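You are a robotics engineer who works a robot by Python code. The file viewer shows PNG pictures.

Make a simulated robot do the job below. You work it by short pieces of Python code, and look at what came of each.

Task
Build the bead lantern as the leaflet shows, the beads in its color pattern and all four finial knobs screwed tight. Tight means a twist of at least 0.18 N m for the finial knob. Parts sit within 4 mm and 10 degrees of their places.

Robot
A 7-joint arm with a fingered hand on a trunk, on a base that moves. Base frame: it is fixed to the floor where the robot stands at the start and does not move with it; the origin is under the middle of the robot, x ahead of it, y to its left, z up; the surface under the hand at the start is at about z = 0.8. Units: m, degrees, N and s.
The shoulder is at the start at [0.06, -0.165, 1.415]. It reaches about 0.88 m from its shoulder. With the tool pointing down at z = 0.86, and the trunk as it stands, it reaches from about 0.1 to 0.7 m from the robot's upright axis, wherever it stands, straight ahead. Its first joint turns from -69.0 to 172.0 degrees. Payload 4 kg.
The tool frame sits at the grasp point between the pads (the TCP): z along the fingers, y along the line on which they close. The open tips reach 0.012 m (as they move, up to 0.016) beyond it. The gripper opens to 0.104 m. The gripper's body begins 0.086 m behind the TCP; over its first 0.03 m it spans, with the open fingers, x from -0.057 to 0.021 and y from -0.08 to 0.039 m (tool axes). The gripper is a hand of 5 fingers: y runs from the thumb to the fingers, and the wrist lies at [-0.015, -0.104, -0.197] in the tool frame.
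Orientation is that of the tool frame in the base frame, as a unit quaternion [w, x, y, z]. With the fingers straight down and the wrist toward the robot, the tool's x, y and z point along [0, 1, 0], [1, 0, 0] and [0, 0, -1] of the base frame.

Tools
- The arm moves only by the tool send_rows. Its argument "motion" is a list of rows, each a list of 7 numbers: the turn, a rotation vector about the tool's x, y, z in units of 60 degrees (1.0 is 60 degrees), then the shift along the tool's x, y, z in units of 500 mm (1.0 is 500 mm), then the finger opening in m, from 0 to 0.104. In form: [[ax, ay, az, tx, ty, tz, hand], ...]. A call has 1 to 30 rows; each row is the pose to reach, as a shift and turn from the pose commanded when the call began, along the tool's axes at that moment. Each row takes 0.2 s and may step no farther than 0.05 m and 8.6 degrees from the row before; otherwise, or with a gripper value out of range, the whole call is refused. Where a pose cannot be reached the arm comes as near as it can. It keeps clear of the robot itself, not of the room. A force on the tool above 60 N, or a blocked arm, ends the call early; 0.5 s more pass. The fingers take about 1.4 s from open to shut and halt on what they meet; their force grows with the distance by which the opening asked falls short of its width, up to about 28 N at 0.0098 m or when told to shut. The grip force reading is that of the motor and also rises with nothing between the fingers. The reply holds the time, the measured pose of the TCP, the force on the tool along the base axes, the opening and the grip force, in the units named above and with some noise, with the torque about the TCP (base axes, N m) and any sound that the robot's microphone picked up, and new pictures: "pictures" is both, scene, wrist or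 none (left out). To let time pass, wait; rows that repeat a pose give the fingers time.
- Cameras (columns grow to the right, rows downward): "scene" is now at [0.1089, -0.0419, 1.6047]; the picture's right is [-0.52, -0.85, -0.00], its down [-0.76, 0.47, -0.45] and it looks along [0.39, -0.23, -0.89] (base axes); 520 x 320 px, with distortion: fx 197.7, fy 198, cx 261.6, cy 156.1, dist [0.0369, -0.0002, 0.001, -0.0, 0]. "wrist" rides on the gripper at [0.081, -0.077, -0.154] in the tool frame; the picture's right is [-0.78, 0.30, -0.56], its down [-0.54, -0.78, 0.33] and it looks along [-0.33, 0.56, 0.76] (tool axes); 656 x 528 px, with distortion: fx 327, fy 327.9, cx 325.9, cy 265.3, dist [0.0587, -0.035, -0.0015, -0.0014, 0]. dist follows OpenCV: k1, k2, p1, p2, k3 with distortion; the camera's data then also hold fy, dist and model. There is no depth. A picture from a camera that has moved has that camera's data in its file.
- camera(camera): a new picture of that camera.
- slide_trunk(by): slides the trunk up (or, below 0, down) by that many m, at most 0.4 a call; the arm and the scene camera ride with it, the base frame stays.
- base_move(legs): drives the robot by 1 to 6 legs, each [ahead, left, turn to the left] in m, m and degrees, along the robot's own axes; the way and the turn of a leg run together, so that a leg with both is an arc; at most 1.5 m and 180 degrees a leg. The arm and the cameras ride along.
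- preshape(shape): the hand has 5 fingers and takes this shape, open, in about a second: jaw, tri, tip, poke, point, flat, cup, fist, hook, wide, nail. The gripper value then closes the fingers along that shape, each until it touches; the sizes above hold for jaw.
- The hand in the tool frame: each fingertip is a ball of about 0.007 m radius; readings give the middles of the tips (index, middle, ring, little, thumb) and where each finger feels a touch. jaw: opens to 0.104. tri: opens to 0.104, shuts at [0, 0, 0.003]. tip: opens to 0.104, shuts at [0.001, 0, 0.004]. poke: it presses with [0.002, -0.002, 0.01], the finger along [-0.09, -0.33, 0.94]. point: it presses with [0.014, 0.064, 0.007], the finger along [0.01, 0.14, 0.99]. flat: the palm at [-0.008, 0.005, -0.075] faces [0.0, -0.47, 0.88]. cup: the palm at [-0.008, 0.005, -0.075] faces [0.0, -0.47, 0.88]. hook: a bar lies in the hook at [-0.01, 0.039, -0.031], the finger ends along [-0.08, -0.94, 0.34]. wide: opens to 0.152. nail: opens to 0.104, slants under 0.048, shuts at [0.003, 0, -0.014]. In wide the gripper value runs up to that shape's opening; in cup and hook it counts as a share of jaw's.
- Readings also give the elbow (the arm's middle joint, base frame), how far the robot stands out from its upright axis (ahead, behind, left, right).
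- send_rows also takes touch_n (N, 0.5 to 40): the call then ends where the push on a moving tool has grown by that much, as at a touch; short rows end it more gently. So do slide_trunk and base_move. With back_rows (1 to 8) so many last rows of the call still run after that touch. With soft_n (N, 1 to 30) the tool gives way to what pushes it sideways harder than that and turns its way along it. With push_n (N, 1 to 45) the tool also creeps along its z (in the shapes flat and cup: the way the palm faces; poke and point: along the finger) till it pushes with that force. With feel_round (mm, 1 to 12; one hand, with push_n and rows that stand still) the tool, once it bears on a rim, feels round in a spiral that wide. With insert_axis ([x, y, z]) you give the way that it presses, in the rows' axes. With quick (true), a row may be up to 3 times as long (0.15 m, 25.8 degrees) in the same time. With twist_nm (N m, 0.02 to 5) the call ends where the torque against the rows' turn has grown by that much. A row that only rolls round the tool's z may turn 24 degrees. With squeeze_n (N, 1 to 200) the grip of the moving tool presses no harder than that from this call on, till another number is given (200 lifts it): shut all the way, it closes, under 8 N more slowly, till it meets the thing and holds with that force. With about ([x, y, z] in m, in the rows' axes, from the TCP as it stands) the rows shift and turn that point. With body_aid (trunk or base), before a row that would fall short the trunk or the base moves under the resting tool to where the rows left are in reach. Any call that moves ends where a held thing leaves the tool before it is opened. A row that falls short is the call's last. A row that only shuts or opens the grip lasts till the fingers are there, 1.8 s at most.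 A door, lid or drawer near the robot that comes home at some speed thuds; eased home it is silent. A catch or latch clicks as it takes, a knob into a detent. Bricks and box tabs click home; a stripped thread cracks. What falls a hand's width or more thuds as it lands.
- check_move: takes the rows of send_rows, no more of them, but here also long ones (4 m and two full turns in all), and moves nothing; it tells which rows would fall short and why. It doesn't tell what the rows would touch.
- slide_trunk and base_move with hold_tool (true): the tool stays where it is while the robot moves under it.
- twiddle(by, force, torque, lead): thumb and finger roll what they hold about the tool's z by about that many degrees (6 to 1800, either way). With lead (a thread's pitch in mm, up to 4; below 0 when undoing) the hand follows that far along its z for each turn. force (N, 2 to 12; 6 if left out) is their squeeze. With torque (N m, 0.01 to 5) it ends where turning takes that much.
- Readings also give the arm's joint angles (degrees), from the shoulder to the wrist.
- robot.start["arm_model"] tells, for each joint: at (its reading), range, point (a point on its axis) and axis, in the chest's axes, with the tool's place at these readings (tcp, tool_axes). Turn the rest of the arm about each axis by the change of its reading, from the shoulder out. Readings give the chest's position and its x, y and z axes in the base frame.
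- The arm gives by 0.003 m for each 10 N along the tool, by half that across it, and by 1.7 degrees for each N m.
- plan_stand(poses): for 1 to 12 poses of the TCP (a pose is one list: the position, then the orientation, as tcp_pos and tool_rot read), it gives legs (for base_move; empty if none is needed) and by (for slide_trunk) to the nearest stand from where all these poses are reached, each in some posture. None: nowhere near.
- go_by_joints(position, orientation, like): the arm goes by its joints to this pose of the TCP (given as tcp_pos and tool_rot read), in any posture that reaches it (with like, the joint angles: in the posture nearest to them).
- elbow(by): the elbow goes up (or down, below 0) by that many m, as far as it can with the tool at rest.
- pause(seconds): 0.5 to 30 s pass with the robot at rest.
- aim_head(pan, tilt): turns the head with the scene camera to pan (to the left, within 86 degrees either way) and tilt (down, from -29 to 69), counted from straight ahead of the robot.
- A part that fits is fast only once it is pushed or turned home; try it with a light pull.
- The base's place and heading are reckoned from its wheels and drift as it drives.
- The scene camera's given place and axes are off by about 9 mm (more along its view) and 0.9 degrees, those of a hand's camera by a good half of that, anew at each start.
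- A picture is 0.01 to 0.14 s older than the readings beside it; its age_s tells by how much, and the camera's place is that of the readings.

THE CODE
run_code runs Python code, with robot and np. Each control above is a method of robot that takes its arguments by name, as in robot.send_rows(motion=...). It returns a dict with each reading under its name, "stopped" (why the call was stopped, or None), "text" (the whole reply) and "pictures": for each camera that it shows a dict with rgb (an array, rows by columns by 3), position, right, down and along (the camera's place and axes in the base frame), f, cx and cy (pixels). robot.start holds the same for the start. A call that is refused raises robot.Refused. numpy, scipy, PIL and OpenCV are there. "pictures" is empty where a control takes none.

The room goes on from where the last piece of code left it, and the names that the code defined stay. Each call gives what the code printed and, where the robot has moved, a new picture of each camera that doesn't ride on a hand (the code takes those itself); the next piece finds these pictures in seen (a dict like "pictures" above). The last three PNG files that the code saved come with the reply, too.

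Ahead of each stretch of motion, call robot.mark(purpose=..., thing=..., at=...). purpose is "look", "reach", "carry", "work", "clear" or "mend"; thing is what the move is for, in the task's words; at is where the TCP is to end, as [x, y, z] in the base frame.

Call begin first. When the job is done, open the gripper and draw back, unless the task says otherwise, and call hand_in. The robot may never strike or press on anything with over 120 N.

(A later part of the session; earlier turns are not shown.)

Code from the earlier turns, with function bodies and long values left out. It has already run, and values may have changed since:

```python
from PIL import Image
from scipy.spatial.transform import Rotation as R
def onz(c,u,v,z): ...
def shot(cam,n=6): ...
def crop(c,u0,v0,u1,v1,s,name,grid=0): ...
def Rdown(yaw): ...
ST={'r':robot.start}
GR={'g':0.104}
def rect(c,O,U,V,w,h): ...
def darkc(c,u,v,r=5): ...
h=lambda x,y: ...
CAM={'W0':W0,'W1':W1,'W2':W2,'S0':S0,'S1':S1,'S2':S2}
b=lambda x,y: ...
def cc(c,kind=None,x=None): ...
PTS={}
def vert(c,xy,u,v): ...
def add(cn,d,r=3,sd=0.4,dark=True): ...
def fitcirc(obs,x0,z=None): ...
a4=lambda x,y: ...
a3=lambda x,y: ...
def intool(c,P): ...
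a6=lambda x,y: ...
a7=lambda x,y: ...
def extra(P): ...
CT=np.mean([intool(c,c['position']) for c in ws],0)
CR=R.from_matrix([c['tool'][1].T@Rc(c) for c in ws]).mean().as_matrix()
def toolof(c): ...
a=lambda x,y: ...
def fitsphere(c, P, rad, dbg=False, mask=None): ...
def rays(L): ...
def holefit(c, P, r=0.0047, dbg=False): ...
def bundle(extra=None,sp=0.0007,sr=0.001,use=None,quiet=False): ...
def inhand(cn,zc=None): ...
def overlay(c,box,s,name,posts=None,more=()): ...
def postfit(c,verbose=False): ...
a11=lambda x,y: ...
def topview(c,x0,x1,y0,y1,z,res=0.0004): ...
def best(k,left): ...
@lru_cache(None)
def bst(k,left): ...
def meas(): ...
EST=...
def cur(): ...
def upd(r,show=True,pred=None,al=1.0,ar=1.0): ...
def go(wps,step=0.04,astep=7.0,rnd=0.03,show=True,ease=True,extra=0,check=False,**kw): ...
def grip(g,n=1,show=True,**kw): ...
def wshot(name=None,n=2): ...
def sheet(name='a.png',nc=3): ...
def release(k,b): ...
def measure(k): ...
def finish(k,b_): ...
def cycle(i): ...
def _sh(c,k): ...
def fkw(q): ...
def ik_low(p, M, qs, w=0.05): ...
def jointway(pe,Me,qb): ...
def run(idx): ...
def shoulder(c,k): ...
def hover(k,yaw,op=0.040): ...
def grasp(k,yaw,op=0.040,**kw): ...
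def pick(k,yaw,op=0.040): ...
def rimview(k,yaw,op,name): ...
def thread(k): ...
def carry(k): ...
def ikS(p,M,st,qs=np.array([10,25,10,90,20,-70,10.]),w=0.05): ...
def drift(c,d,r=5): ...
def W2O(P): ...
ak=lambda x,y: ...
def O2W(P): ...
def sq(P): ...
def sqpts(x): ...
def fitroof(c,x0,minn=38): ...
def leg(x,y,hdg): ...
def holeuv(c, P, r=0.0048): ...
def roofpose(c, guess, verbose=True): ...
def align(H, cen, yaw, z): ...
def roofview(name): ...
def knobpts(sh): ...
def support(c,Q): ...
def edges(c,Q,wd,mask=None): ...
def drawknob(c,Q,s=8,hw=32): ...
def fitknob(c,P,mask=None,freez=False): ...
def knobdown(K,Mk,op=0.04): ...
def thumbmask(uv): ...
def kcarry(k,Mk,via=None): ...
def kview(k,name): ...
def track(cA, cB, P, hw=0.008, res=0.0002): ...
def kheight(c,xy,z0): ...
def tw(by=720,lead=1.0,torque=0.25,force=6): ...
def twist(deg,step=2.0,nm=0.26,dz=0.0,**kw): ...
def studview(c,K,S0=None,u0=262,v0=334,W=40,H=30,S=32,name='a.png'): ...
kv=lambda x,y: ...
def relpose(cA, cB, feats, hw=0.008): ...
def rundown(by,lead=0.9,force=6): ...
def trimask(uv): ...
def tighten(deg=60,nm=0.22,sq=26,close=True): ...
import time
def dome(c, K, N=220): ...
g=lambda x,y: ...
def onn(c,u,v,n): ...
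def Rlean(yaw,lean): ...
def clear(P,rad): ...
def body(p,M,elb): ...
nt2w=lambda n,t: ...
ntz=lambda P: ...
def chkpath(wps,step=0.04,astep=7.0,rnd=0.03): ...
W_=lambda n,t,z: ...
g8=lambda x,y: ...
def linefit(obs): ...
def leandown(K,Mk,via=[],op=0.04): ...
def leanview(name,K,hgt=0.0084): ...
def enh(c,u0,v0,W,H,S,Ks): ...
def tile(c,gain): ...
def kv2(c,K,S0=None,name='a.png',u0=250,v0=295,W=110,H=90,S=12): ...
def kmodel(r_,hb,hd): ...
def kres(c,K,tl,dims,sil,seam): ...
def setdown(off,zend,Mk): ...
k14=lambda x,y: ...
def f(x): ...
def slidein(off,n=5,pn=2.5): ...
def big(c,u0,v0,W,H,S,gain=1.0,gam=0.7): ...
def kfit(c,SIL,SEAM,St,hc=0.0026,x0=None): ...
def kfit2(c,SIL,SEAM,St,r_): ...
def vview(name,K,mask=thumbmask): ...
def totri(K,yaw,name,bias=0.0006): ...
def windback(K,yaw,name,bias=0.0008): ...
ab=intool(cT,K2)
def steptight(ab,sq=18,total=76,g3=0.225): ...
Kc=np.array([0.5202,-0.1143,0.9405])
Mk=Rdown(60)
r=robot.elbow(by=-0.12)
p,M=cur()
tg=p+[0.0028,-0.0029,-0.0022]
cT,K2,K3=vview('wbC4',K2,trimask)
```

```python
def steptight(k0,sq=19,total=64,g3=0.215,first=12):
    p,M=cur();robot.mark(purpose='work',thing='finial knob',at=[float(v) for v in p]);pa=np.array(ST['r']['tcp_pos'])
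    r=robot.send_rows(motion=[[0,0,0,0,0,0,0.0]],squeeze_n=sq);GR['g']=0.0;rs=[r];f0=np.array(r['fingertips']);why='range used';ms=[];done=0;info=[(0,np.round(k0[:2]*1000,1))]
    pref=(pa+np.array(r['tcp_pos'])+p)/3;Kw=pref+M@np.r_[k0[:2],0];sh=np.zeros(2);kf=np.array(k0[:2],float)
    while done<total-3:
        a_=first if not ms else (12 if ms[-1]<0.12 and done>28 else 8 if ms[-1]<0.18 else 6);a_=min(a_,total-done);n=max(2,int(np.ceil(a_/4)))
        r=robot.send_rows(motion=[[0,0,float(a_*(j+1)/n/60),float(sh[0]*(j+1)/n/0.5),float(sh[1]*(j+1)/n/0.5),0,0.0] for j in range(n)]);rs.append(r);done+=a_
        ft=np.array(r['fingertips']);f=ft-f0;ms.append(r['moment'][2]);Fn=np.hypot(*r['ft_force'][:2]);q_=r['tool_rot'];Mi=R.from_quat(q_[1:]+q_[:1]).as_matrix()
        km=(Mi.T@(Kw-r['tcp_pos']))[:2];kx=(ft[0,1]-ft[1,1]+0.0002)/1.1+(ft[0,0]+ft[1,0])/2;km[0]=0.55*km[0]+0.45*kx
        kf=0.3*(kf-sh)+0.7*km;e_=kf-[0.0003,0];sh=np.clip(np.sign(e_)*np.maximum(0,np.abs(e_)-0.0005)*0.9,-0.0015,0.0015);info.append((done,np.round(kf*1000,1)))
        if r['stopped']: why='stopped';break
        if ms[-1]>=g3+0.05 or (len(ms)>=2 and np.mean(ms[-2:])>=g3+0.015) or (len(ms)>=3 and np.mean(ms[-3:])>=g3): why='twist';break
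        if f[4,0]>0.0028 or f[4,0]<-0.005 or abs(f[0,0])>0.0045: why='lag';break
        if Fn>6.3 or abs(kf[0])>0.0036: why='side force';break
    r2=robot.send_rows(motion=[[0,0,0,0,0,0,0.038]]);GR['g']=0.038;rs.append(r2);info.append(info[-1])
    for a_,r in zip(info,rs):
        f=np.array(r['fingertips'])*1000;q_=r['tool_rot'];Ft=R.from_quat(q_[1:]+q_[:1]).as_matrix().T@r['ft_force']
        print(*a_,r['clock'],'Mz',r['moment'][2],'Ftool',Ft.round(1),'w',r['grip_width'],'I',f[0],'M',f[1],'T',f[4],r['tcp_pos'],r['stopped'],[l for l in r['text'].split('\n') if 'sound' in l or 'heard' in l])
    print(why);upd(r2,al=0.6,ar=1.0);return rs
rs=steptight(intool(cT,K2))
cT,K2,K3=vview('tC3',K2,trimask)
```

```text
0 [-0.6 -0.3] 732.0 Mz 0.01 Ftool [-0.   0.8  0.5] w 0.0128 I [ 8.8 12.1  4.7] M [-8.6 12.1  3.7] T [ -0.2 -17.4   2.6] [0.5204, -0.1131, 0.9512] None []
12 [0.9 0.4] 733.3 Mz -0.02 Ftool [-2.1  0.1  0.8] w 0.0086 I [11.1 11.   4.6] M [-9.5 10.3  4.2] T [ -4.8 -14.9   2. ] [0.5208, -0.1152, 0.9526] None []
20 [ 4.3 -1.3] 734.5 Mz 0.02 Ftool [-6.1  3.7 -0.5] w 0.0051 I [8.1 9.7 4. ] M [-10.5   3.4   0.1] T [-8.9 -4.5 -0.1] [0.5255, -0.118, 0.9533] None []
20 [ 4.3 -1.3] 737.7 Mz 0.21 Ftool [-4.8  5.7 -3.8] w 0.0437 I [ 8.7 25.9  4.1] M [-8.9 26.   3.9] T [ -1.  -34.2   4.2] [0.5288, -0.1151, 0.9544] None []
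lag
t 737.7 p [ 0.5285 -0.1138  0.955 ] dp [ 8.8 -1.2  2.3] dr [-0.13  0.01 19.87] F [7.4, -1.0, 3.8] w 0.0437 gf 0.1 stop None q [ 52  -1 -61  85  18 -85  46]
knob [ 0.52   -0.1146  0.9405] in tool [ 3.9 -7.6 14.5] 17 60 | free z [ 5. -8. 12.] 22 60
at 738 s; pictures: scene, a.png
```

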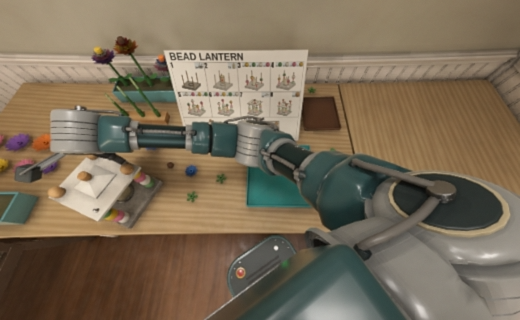

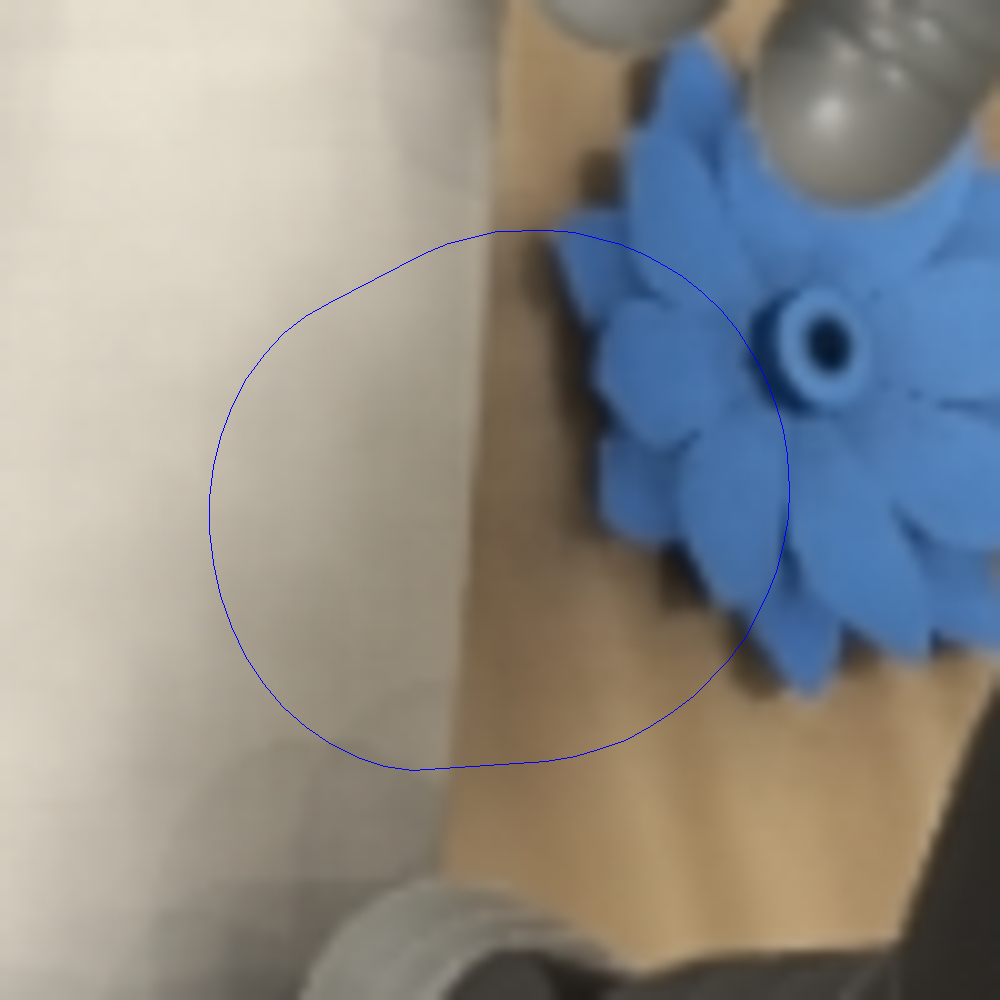

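```python
print(ST['r']['text'])
Image.fromarray(cT['rgb']).resize((1312,1056),Image.BICUBIC).save('a.png')
s=shot('scene',4);CAM['sc13']=s;crop(s,10,90,230,240,7,'b.png')
```

```text
clock: 737.7
tcp_pos: [0.5288, -0.1151, 0.9544]
tool_rot: [0.0, 0.484, 0.875, 0.0]
ft_force: [7.4, -1.0, 3.8]
mean force: [6.27, 0.12, 2.98]
moment: [-0.05, 0.11, 0.21]
grip_width: 0.0437
gripper_force: 0.1
shape: tri
fingertips: [[0.0087, 0.0259, 0.0041], [-0.0089, 0.026, 0.0039], [-0.0253, -0.007, -0.0547], [-0.0353, -0.0085, -0.0601], [-0.001, -0.0342, 0.0042]]
touch: [-, -, -, -, [0.0009, -0.0443, -0.0029]]
joint angles: [51.7, -1.2, -60.8, 85.4, 18.4, -84.9, 46.3]
elbow: [0.3874, -0.4806, 1.0563]
joints allow a turn about the tool's z of: [70.0, -120.0]
trunk travel left (down, up): [-0.755, 0.155]
robot x, y, heading: [0.0323, -0.4266, 14.2]
stands out: [0.623, 0.24, 0.24, 0.24]
chest position: [0.0368, -0.4282, 1.26]
chest axes: [[0.9698, 0.2439, -0.0039], [-0.2439, 0.9698, 0.0013], [0.0041, -0.0003, 1.0]]
head pan, tilt: [-31.6, 63.0]
at 738 s; pictures: a.png, b.png
```

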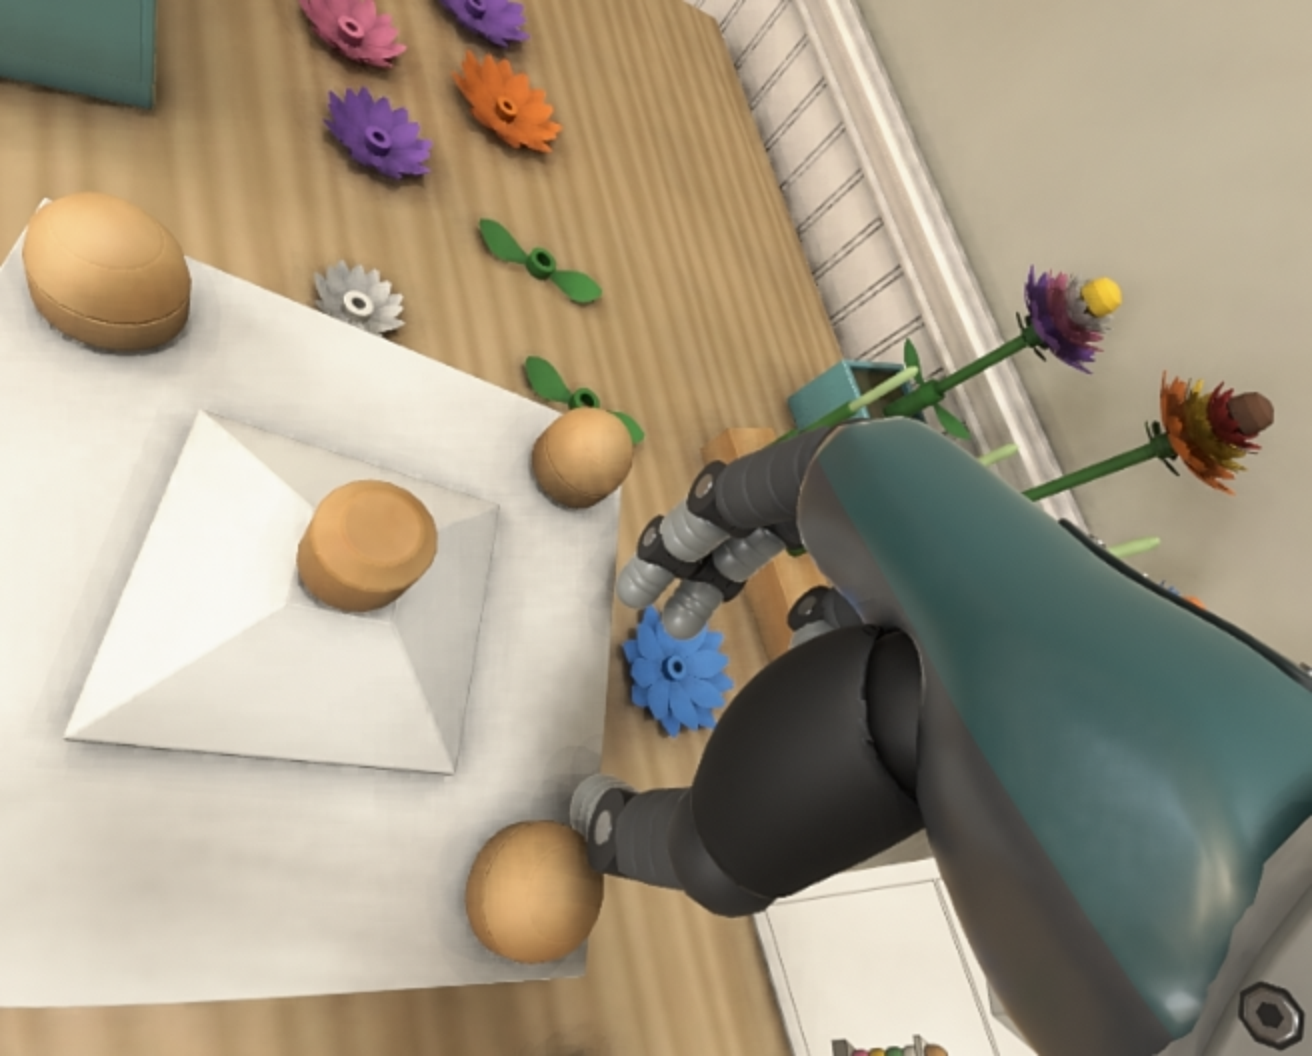

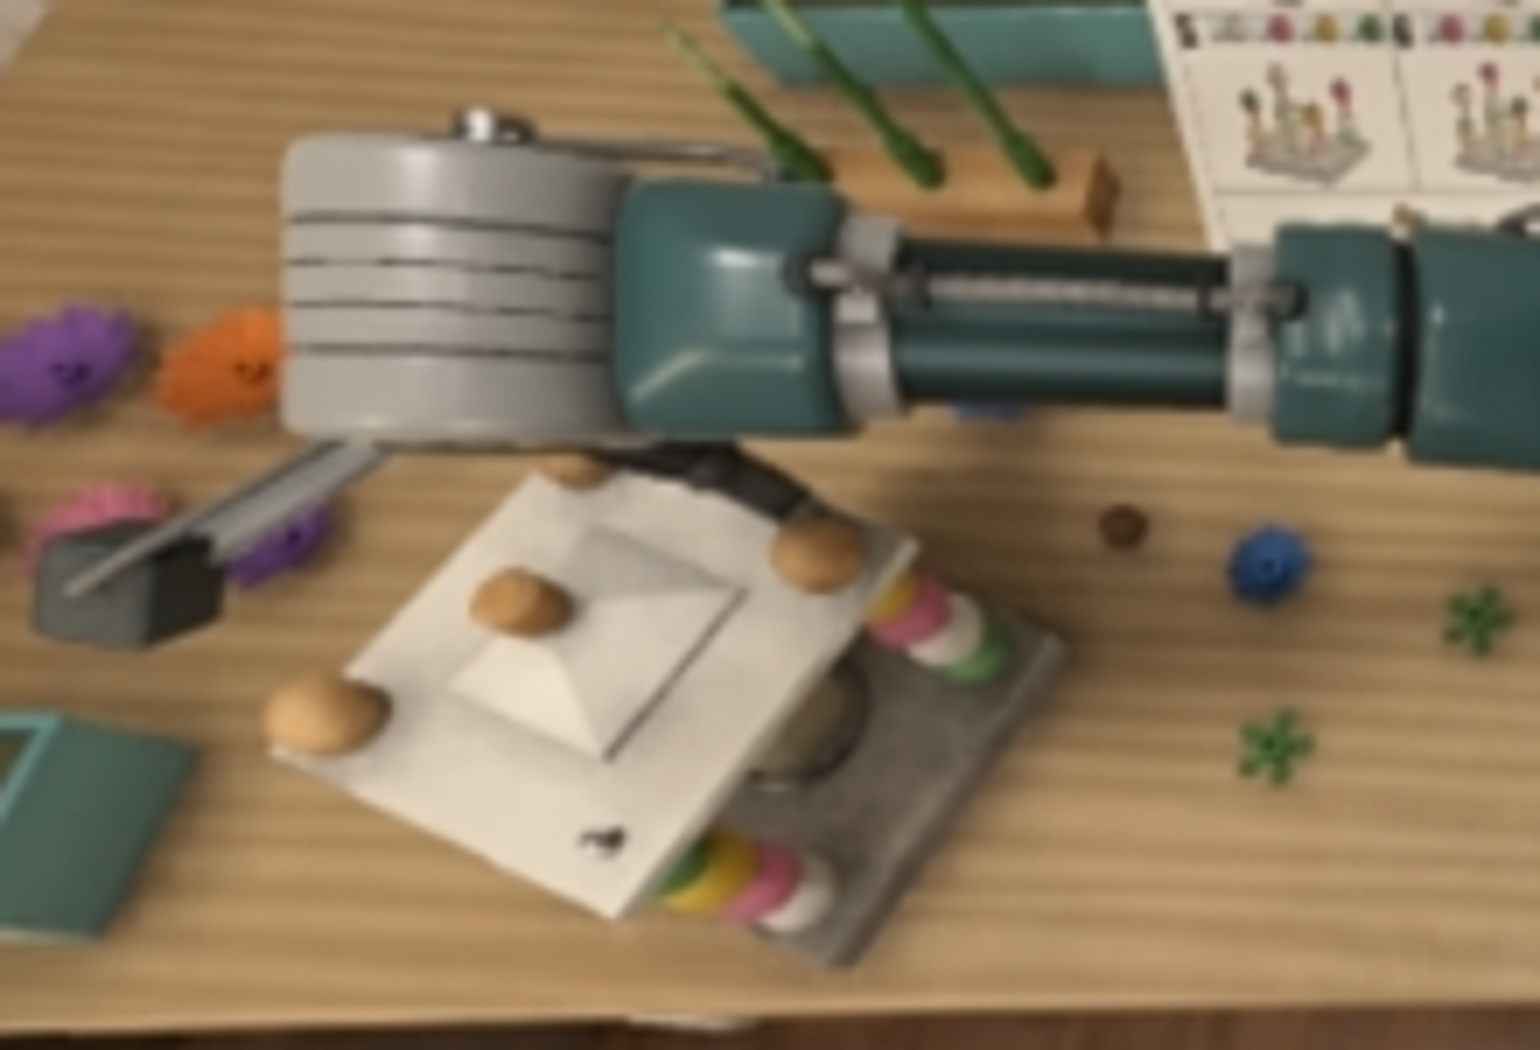

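```python
EST['p']=np.array([0.5205,-0.1125,0.9527]);p,M=cur()
robot.mark(purpose='mend',thing='finial knob',at=[float(p[0]+0.012),float(p[1]+0.007),1.005])
q1=p+M[:,1]*0.012+[0,0,0.006];q2=p+M[:,1]*0.014+[0,0,0.052]
r=go([(q1,M,0.038),(q2,M,0.038)],step=0.015,rnd=0.003,check=True,squeeze_n=8)
print(r['fingertips'])
c=cc(wshot('m1',4));Image.fromarray(c['rgb']).resize((1312,1056),Image.BICUBIC).save('a.png')
```

```text
t 739.8 p [ 0.5321 -0.1055  1.0048] dp [-0.7 -1.2  0.4] dr [-0.02  0.11  0.22] F [0.1, 0.4, 0.1] w 0.0381 gf 0.0 stop None q [ 60  -1 -64  85  26 -88  50]
[[0.0087, 0.0259, 0.0041], [-0.0089, 0.026, 0.0039], [-0.0253, -0.007, -0.0547], [-0.0353, -0.0085, -0.0601], [0.0001, -0.0275, 0.0031]]
at 740 s; pictures: scene, a.png
```

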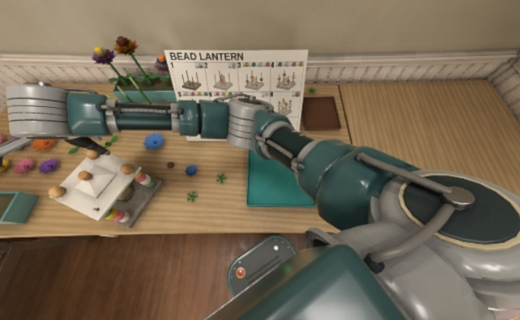

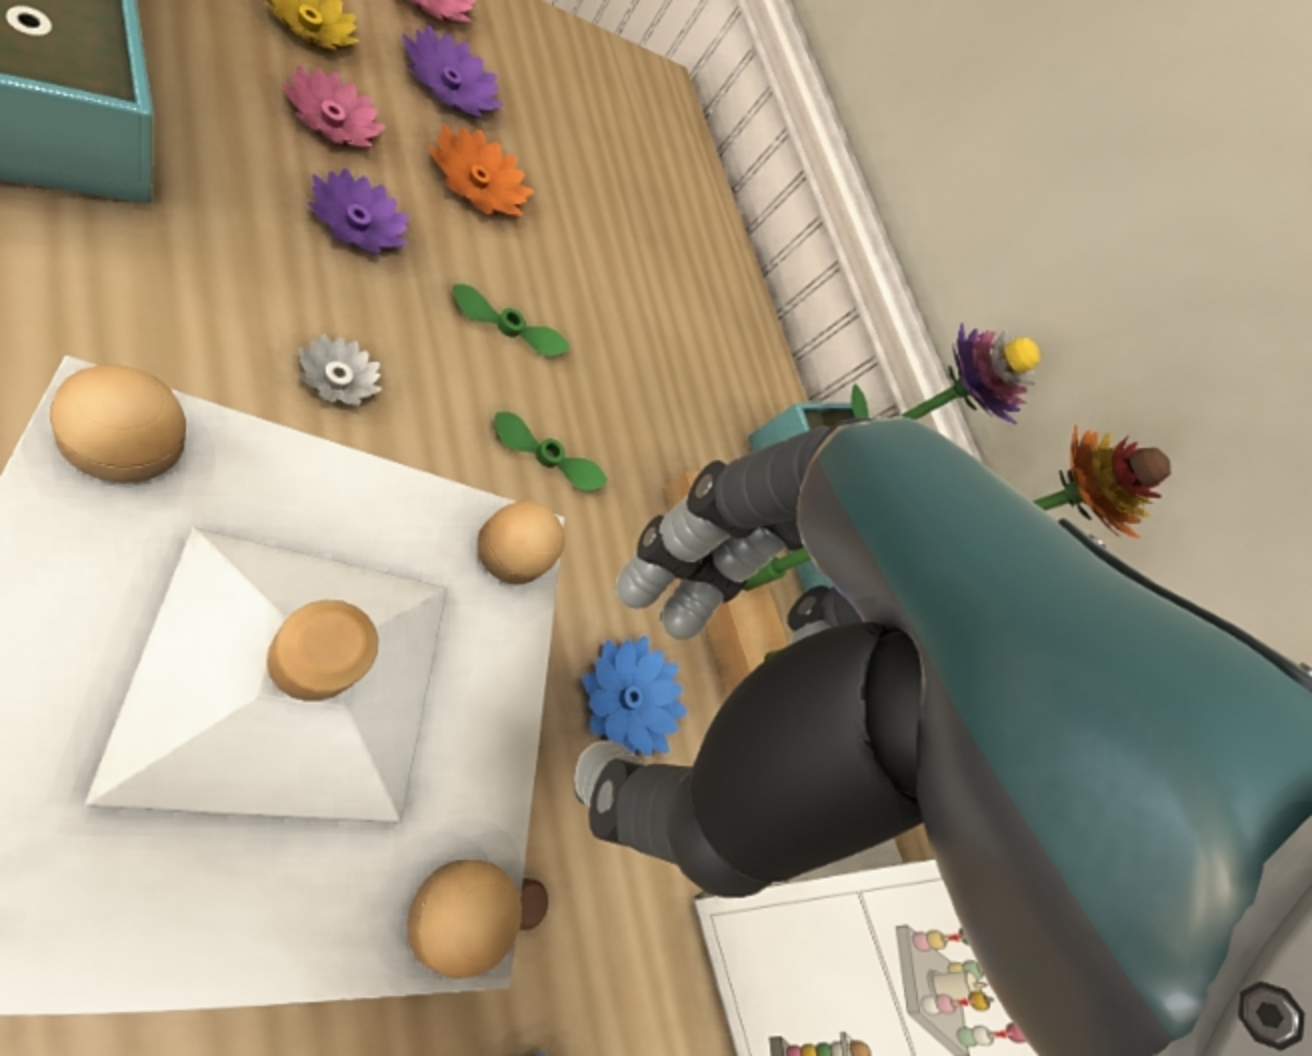

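```python
c=cc(CAM['m1']);KN={}
for k,uv in {'BR':(465,918),'BL':(521,542),'FL':(118,423)}.items():
    P=onz(c,*h(*uv),0.953);K,n,m=fitknob(c,[P[0],P[1],0.9405]);KN[k]=K;print(k,K,n,m)
ctr=(KN['BR']+KN['FL'])[:2]/2;e=(KN['BL']-KN['FL'])[:2];ang=np.degrees(np.arctan2(e[1],e[0]));print('centre',ctr,'angle',ang,'from start',(ctr-[0.5028,-0.060])*1000,ang+28.7)
def drag(d,cl=0.061):
    o=ctr.copy();rv=KN['BR'][:2]-ctr;th=0
    for i in range(50):
        v=np.array(d)/50;w=(rv[0]*v[1]-rv[1]*v[0])/(cl**2+rv@rv);o+=v-w*np.array([-rv[1],rv[0]]);th+=w;rv=np.array([[np.cos(w),-np.sin(w)],[np.sin(w),np.cos(w)]])@rv
    return o,ang+np.degrees(th)
for d in [(0.04,0.012),(0.045,0.015),(0.04,0.02),(0.035,0.01)]: print(d,drag(d))
print({k:np.round(v,3) for k,v in PTS.items() if k in('BLUE','brown','blue','fW')})
```

```text
BR [ 0.4778 -0.1395  0.9405] 49 60
BL [ 0.5534 -0.051   0.9405] 43 60
FL [0.4648 0.0243 0.9405] 51 60
centre [ 0.4713 -0.0576] angle -40.373791952618674 from start [-31.4835   2.443 ] -11.673791952618675
(0.04, 0.012) (array([ 0.4854, -0.0519]), np.float64(-21.7090219566027))
(0.045, 0.015) (array([ 0.4872, -0.0503]), np.float64(-19.211777233727187))
(0.04, 0.02) (array([ 0.4843, -0.0443]), np.float64(-20.846956324113265))
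(0.035, 0.01) (array([ 0.4836, -0.0526]), np.float64(-24.094224476318566))
{'BLUE': array([ 0.653, -0.156,  0.81 ]), 'blue': array([ 0.494, -0.271,  0.809]), 'brown': array([ 0.54 , -0.204,  0.807]), 'fW': array([0.594, 0.089, 0.811])}
at 740 s; pictures: none, as the robot has not moved
```

```python
Kc=KN['BR'].copy();Mk=Rdown(22);tg=np.r_[Kc[:2],0.9545];p,M=cur()
robot.mark(purpose='mend',thing='bead lantern',at=[float(v) for v in tg])
go([(tg+[0.004,0.002,0.04],Mk,0.046),(tg+[0,0,0.016],Mk,0.044),(tg,Mk,0.04)],step=0.018,rnd=0.01,check=True)
cT,K2,K3=vview('m2',Kc,trimask);print(ST['r']['tcp_pos'])
```

```text
t 741.6 p [ 0.4778 -0.1397  0.9539] dp [ 0.1 -0.7 -1.8] dr [ 0.27 -0.28 -0.08] F [-0.6, 0.7, -0.2] w 0.0398 gf 0.1 stop None q [ 53   2 -69  96  17 -96  65]
knob [ 0.4766 -0.1392  0.9405] in tool [ 1.  -0.9 13.4] 51 59 | free z [ 0.7 -0.7 13.9] 50 59
[0.4781, -0.1401, 0.9521]
at 742 s; pictures: scene, a.png
```

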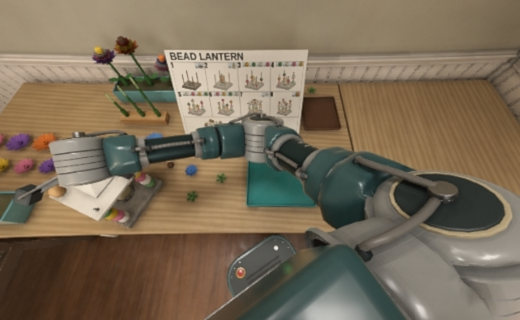

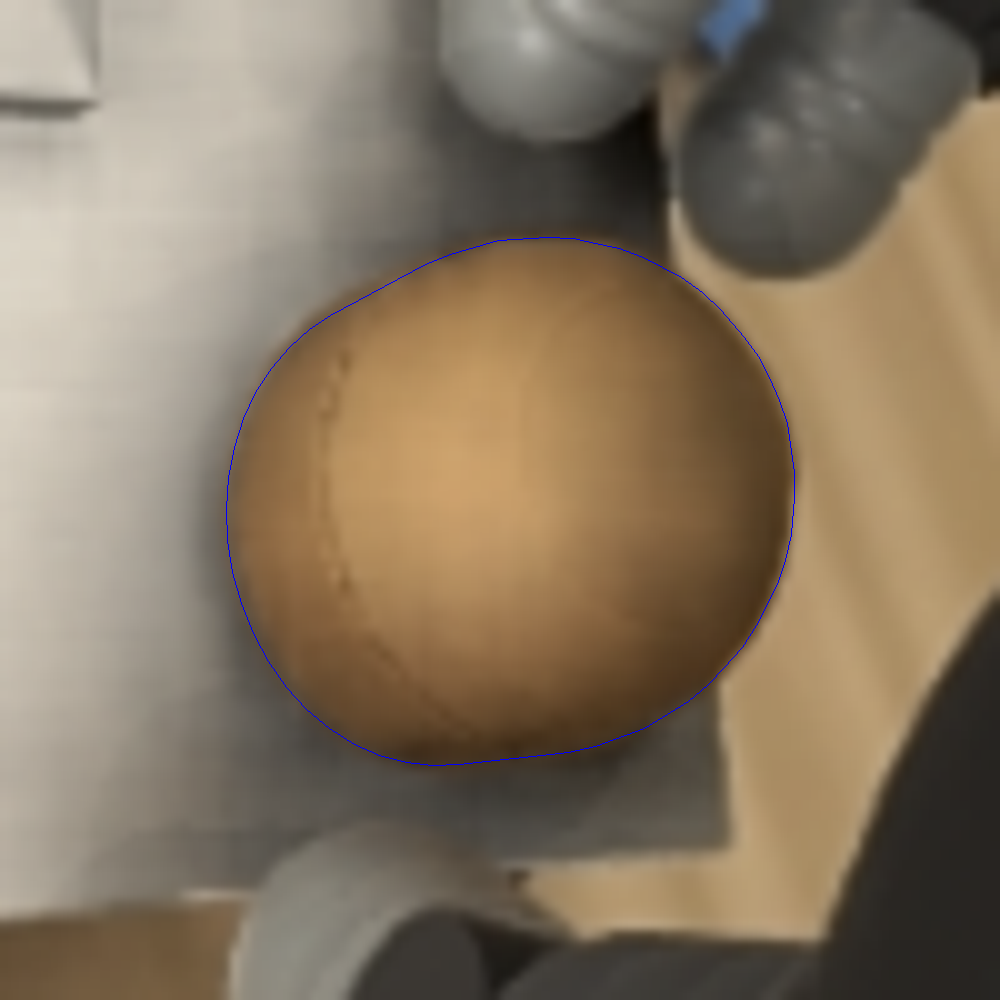

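```python
p,M=cur();d=np.array([0.044,0.010,0]);robot.mark(purpose='mend',thing='bead lantern',at=[float(v) for v in p+d])
r=grip(0.016,squeeze_n=14);print(r['fingertips'][0],r['fingertips'][1],r['fingertips'][4])
assert r['grip_width']>0.0175
r=go([(p+d*0.5,Rdown(30),0.016)],step=0.004,astep=7,rnd=0.001);print(r['moment'],r['fingertips'][0],r['fingertips'][1],r['fingertips'][4])
c=cc(wshot('m3',2));Image.fromarray(c['rgb']).resize((1312,1056),Image.BICUBIC).save('a.png')
```

```text
t 742.7 p [ 0.4776 -0.1402  0.9537] dp [-0.7 -1.6 -0.7] dr [ 0.34 -0.17 -0.21] F [-2.9, -1.5, -0.1] w 0.0227 gf 14.0 stop None q [ 52   2 -69  96  17 -96  65]
[0.0076, 0.0178, 0.0034] [-0.0093, 0.0163, 0.0027] [-0.0001, -0.0185, 0.0026]
t 744.6 p [ 0.4995 -0.1354  0.9537] dp [-0.9 -1.9 -0.5] dr [-0.13 -0.06  0.17] F [-2.9, -3.2, -0.6] w 0.0224 gf 14.4 stop None q [ 55   4 -69  94  22 -88  57]
[-0.05, 0.03, -0.01] [0.0083, 0.0164, 0.0027] [-0.009, 0.015, 0.0031] [0.0007, -0.0202, 0.0035]
at 745 s; pictures: scene, a.png
```

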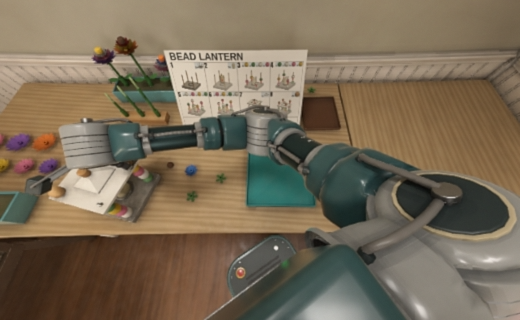

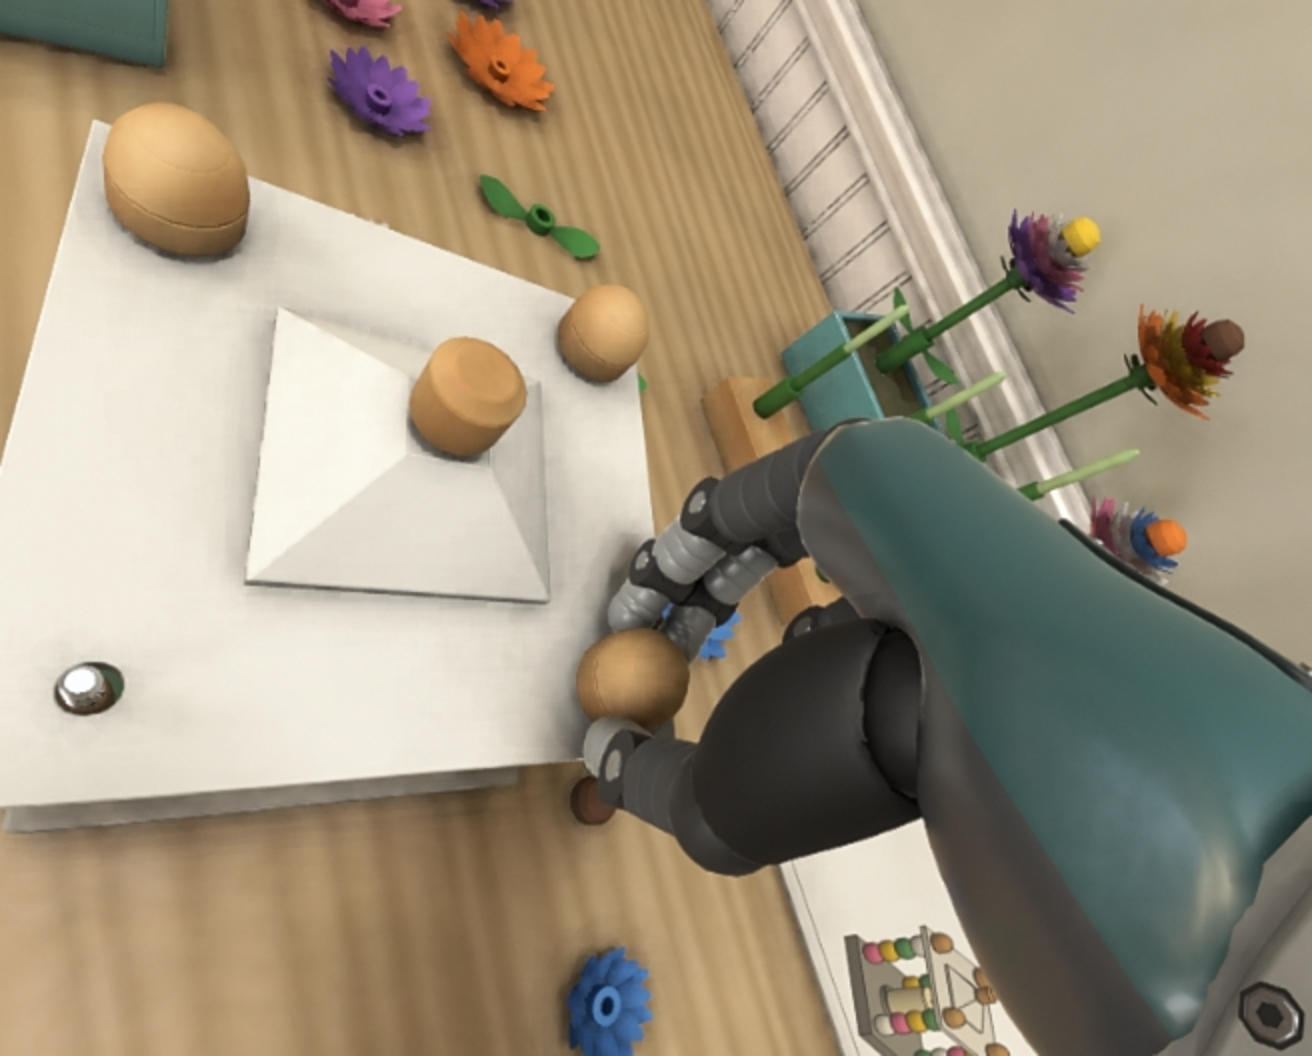

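```python
def lantern(c,d):
    K={}
    for k,uv in d.items():
        P=onz(c,*h(*uv),0.953 if k!='FRs' else 0.952)
        K[k]=fitknob(c,[P[0],P[1],0.9405],trimask if abs(uv[0]-635)<30 and abs(uv[1]-680)<30 else None)[0] if k!='FRs' else P
    ks=list(K);print({k:np.round(v[:2],4) for k,v in K.items()},[(a,b,round(float(np.linalg.norm((K[a]-K[b])[:2])),4)) for i,a in enumerate(ks) for b in ks[i+1:]])
    e=(K['BL']-K['FL'])[:2];print('centre',(K['BR']+K['FL'])[:2]/2,'angle',np.degrees(np.arctan2(e[1],e[0])));return K
KN=lantern(c,{'BR':(633,680),'BL':(604,332),'FL':(176,178),'FRs':(83,682)})
s=shot('scene',4);crop(s,10,90,230,240,7,'b.png')
```

```text
{'BR': array([ 0.4989, -0.1354]), 'BL': array([ 0.5624, -0.0374]), 'FL': array([0.4644, 0.0265]), 'FRs': array([ 0.4009, -0.0725])} [('BR', 'BL', 0.1168), ('BR', 'FL', 0.1655), ('BR', 'FRs', 0.1164), ('BL', 'FL', 0.117), ('BL', 'FRs', 0.1653), ('FL', 'FRs', 0.1176)]
centre [ 0.4816 -0.0545] angle -33.06318014805954
at 745 s; pictures: b.png
```

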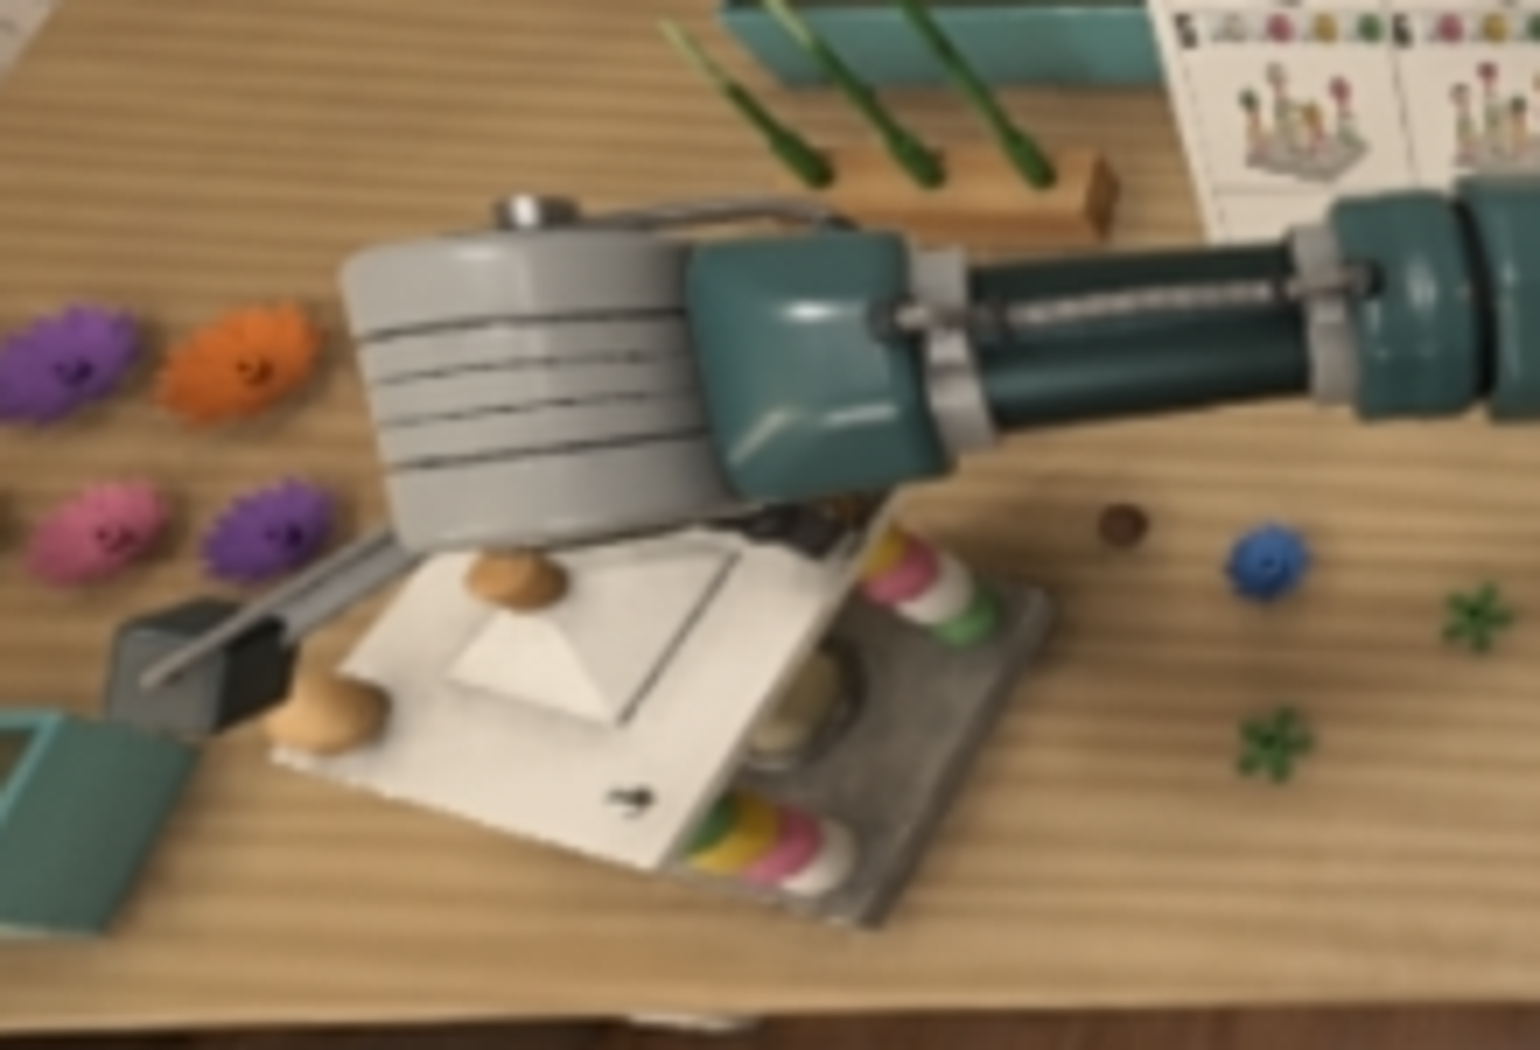

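```python
p,M=cur();d=np.array([0.021,0.003,0])
r=go([(p+d,Rdown(38),0.016),(p+d*0.9,Rdown(38),0.016)],step=0.004,astep=7,rnd=0.0005);print(r['moment'],r['fingertips'][0],r['fingertips'][1],r['fingertips'][4])
def gripmask(uv): return uv[1]>352 or (uv[1]<322 and uv[0]>300) or uv[0]>335
p,M=cur();cT,K2,K3=vview('m4',np.r_[p[:2],0.9405],gripmask)
Image.fromarray(cT['rgb']).resize((1312,1056),Image.BICUBIC).save('b.png')
```

```text
t 746.3 p [ 0.5188 -0.1331  0.9536] dp [ 1.1 -1.3 -0.2] dr [ 0.05 -0.16  0.23] F [-3.7, -2.3, 0.0] w 0.0229 gf 14.5 stop None q [ 56   6 -68  90  27 -81  48]
[-0.02, -0.02, -0.02] [0.0083, 0.0163, 0.0026] [-0.0089, 0.0167, 0.0026] [0.0004, -0.0189, 0.0026]
knob [ 0.5184 -0.1319  0.9405] in tool [ 1.2  0.4 13.1] 15 15 | free z [ 1.2  0.4 13. ] 15 15
at 746 s; pictures: scene, a.png, b.png
```

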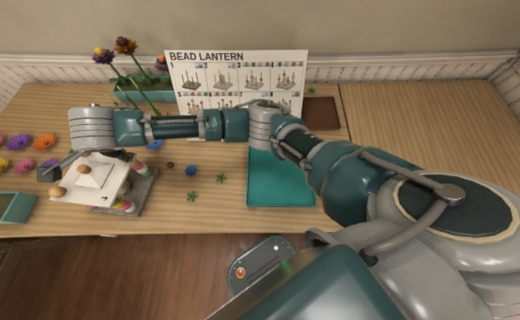

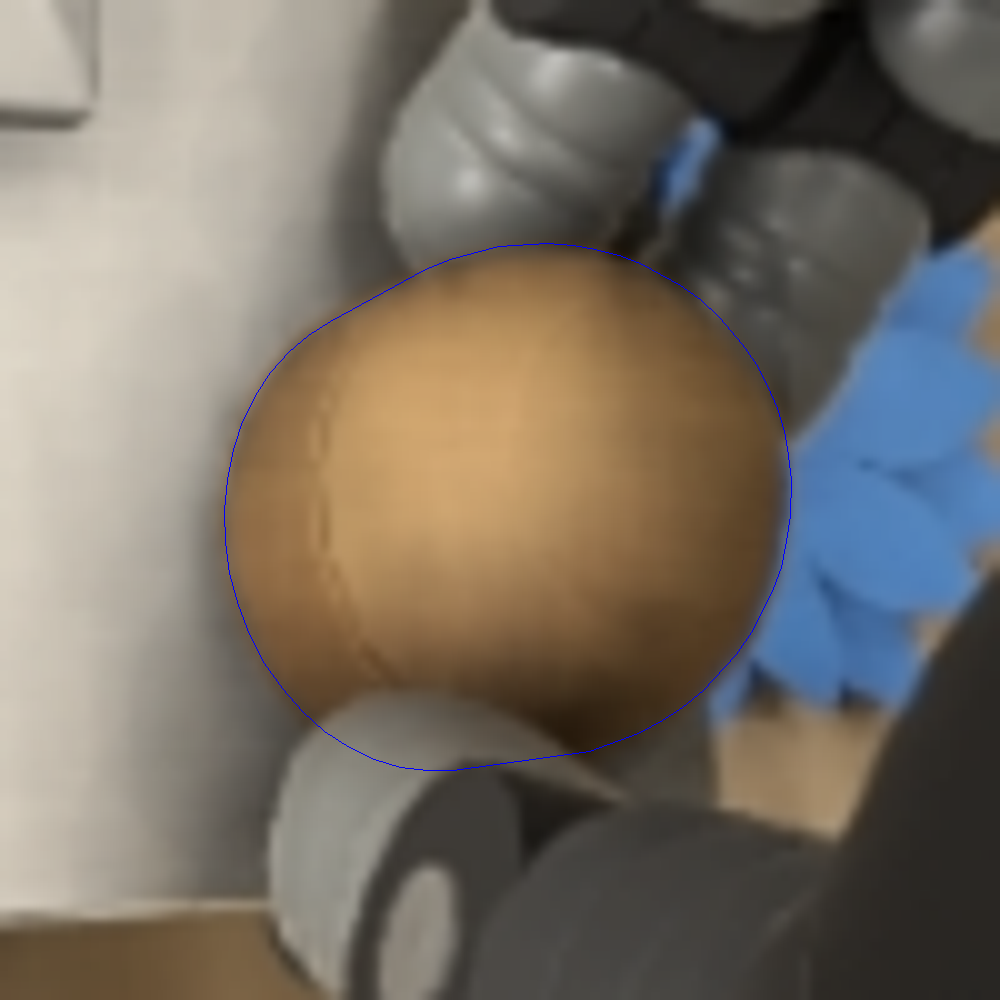

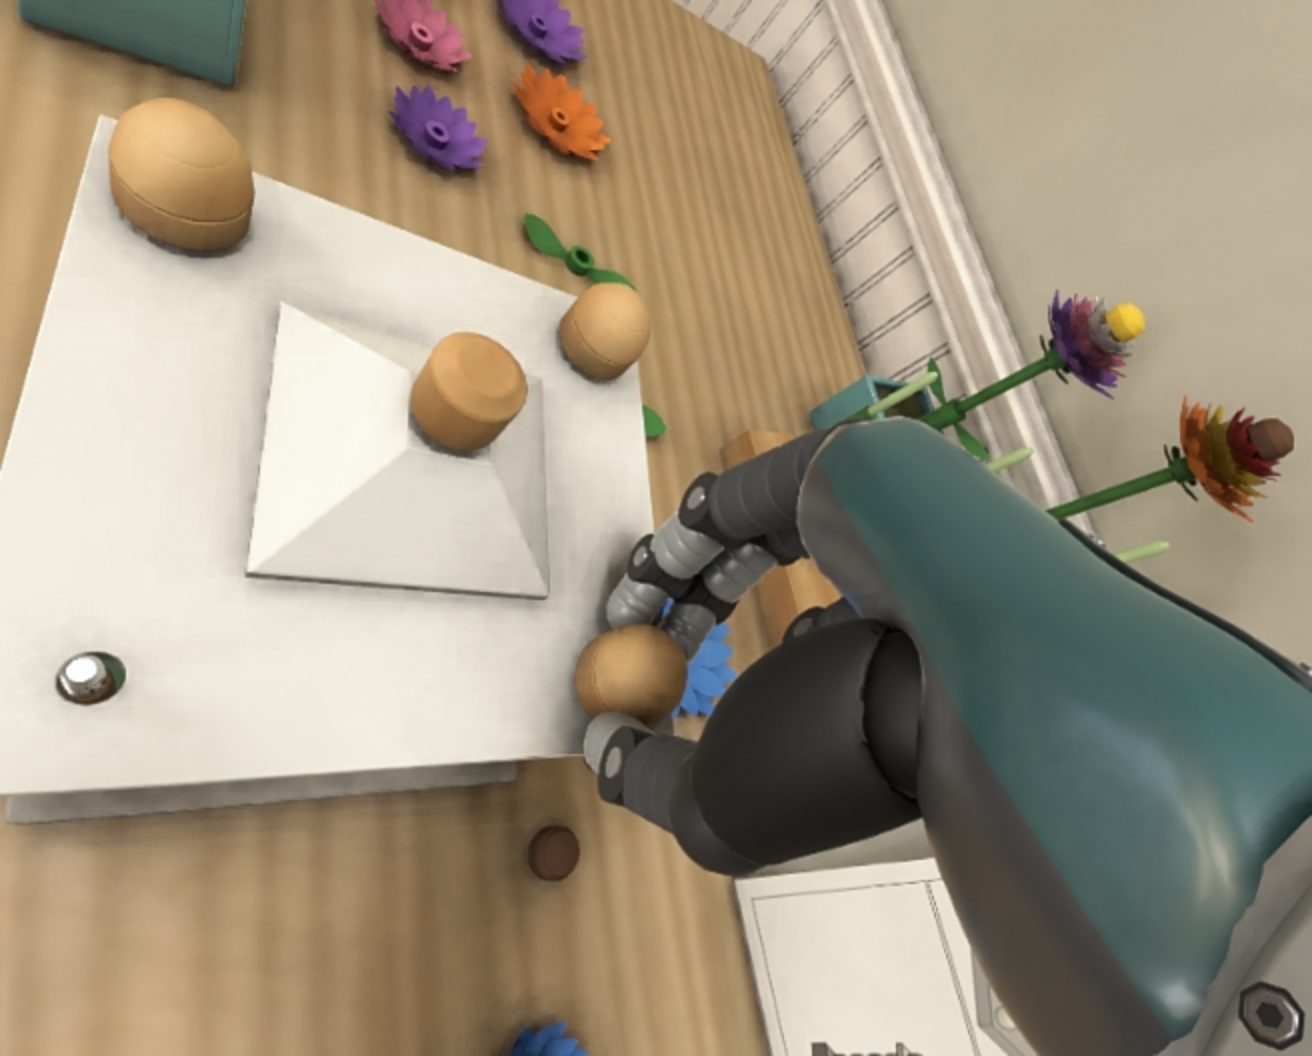

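```python
def quickk(r,k):
    c=dict(r['pictures']['wrist']);M=Rdown(0);p=np.array([0,0,1.0]);c['position']=p+M@CT;c['right'],c['down'],c['along']=(M@CR).T;c=cc(c)
    K,n,m=fitknob(c,p+M@k,gripmask);return M.T@(K-p),n
t0=time.time();print(quickk({'pictures':{'wrist':CAM['m4']['raw']}},np.array([0.001,0,0.0135])),time.time()-t0)
def steptight(k0,ask=0.0125,sq=19,total=54,g3=0.215,first=12,sh0=(0,0),want=0.0002):
    p,M=cur();robot.mark(purpose='work',thing='finial knob',at=[float(v) for v in p])
    r=robot.send_rows(motion=[[0,0,0,0,0,0,ask]],squeeze_n=sq);GR['g']=ask;rs=[r];f0=np.array(r['fingertips']);why='range used';ms=[];done=0;k=np.array(k0,float);info=[(0,np.round(k[:2]*1000,1))];sh=np.array(sh0,float)
    if r['grip_width']<0.0165: why='soft grip';total=0
    while done<total-3:
        a_=first if not ms else (12 if ms[-1]<0.12 and done>28 else 8 if ms[-1]<0.18 else 6);a_=min(a_,total-done);n=max(2,int(np.ceil(a_/4)))
        r=robot.send_rows(motion=[[0,0,float(a_*(j+1)/n/60),float(sh[0]*(j+1)/n/0.5),float(sh[1]*(j+1)/n/0.5),0,ask] for j in range(n)],pictures='wrist');rs.append(r);done+=a_
        f=np.array(r['fingertips'])-f0;ms.append(r['moment'][2]);Fn=np.hypot(*r['ft_force'][:2]);info.append((done,np.round(k[:2]*1000,1)))
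        if r['stopped']: why='stopped';break
        if ms[-1]>=g3+0.05 or (len(ms)>=2 and np.mean(ms[-2:])>=g3+0.015) or (len(ms)>=3 and np.mean(ms[-3:])>=g3): why='twist';break
        if f[4,0]>0.003 or f[4,0]<-0.0045 or abs(f[0,0])>0.0045 or r['grip_width']<0.0155: why='slip';break
        k2,nn=quickk(r,k)
        if nn>=8: k=k2
        info[-1]=(done,np.round(k[:2]*1000,1),nn);e_=k[:2]-[want,-0.0003];sh=np.clip(np.sign(e_)*np.maximum(0,np.abs(e_)-0.0003)*[1.0,0.5],-0.0018,0.0018)
        if Fn>7 or abs(k[0])>0.0038: why='off centre';break
    r2=robot.send_rows(motion=[[0,0,0,0,0,0,0.038]]);GR['g']=0.038;rs.append(r2);info.append(info[-1][:1])
    for a_,r in zip(info,rs):
        f=np.array(r['fingertips'])*1000;q_=r['tool_rot'];Ft=R.from_quat(q_[1:]+q_[:1]).as_matrix().T@r['ft_force']
        print(*a_,r['clock'],'Mz',r['moment'][2],'Ftool',Ft.round(1),'w',r['grip_width'],r['gripper_force'],'I',f[0],'M',f[1],'T',f[4],r['tcp_pos'],r['stopped'],[l for l in r['text'].split('\n') if 'sound' in l or 'heard' in l])
    print(why);upd(r2,al=0.6,ar=1.0);return rs
```

```text
(array([0.0011, 0.0006, 0.0135]), 15) 0.21320748329162598
at 746 s; pictures: none, as the robot has not moved
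```

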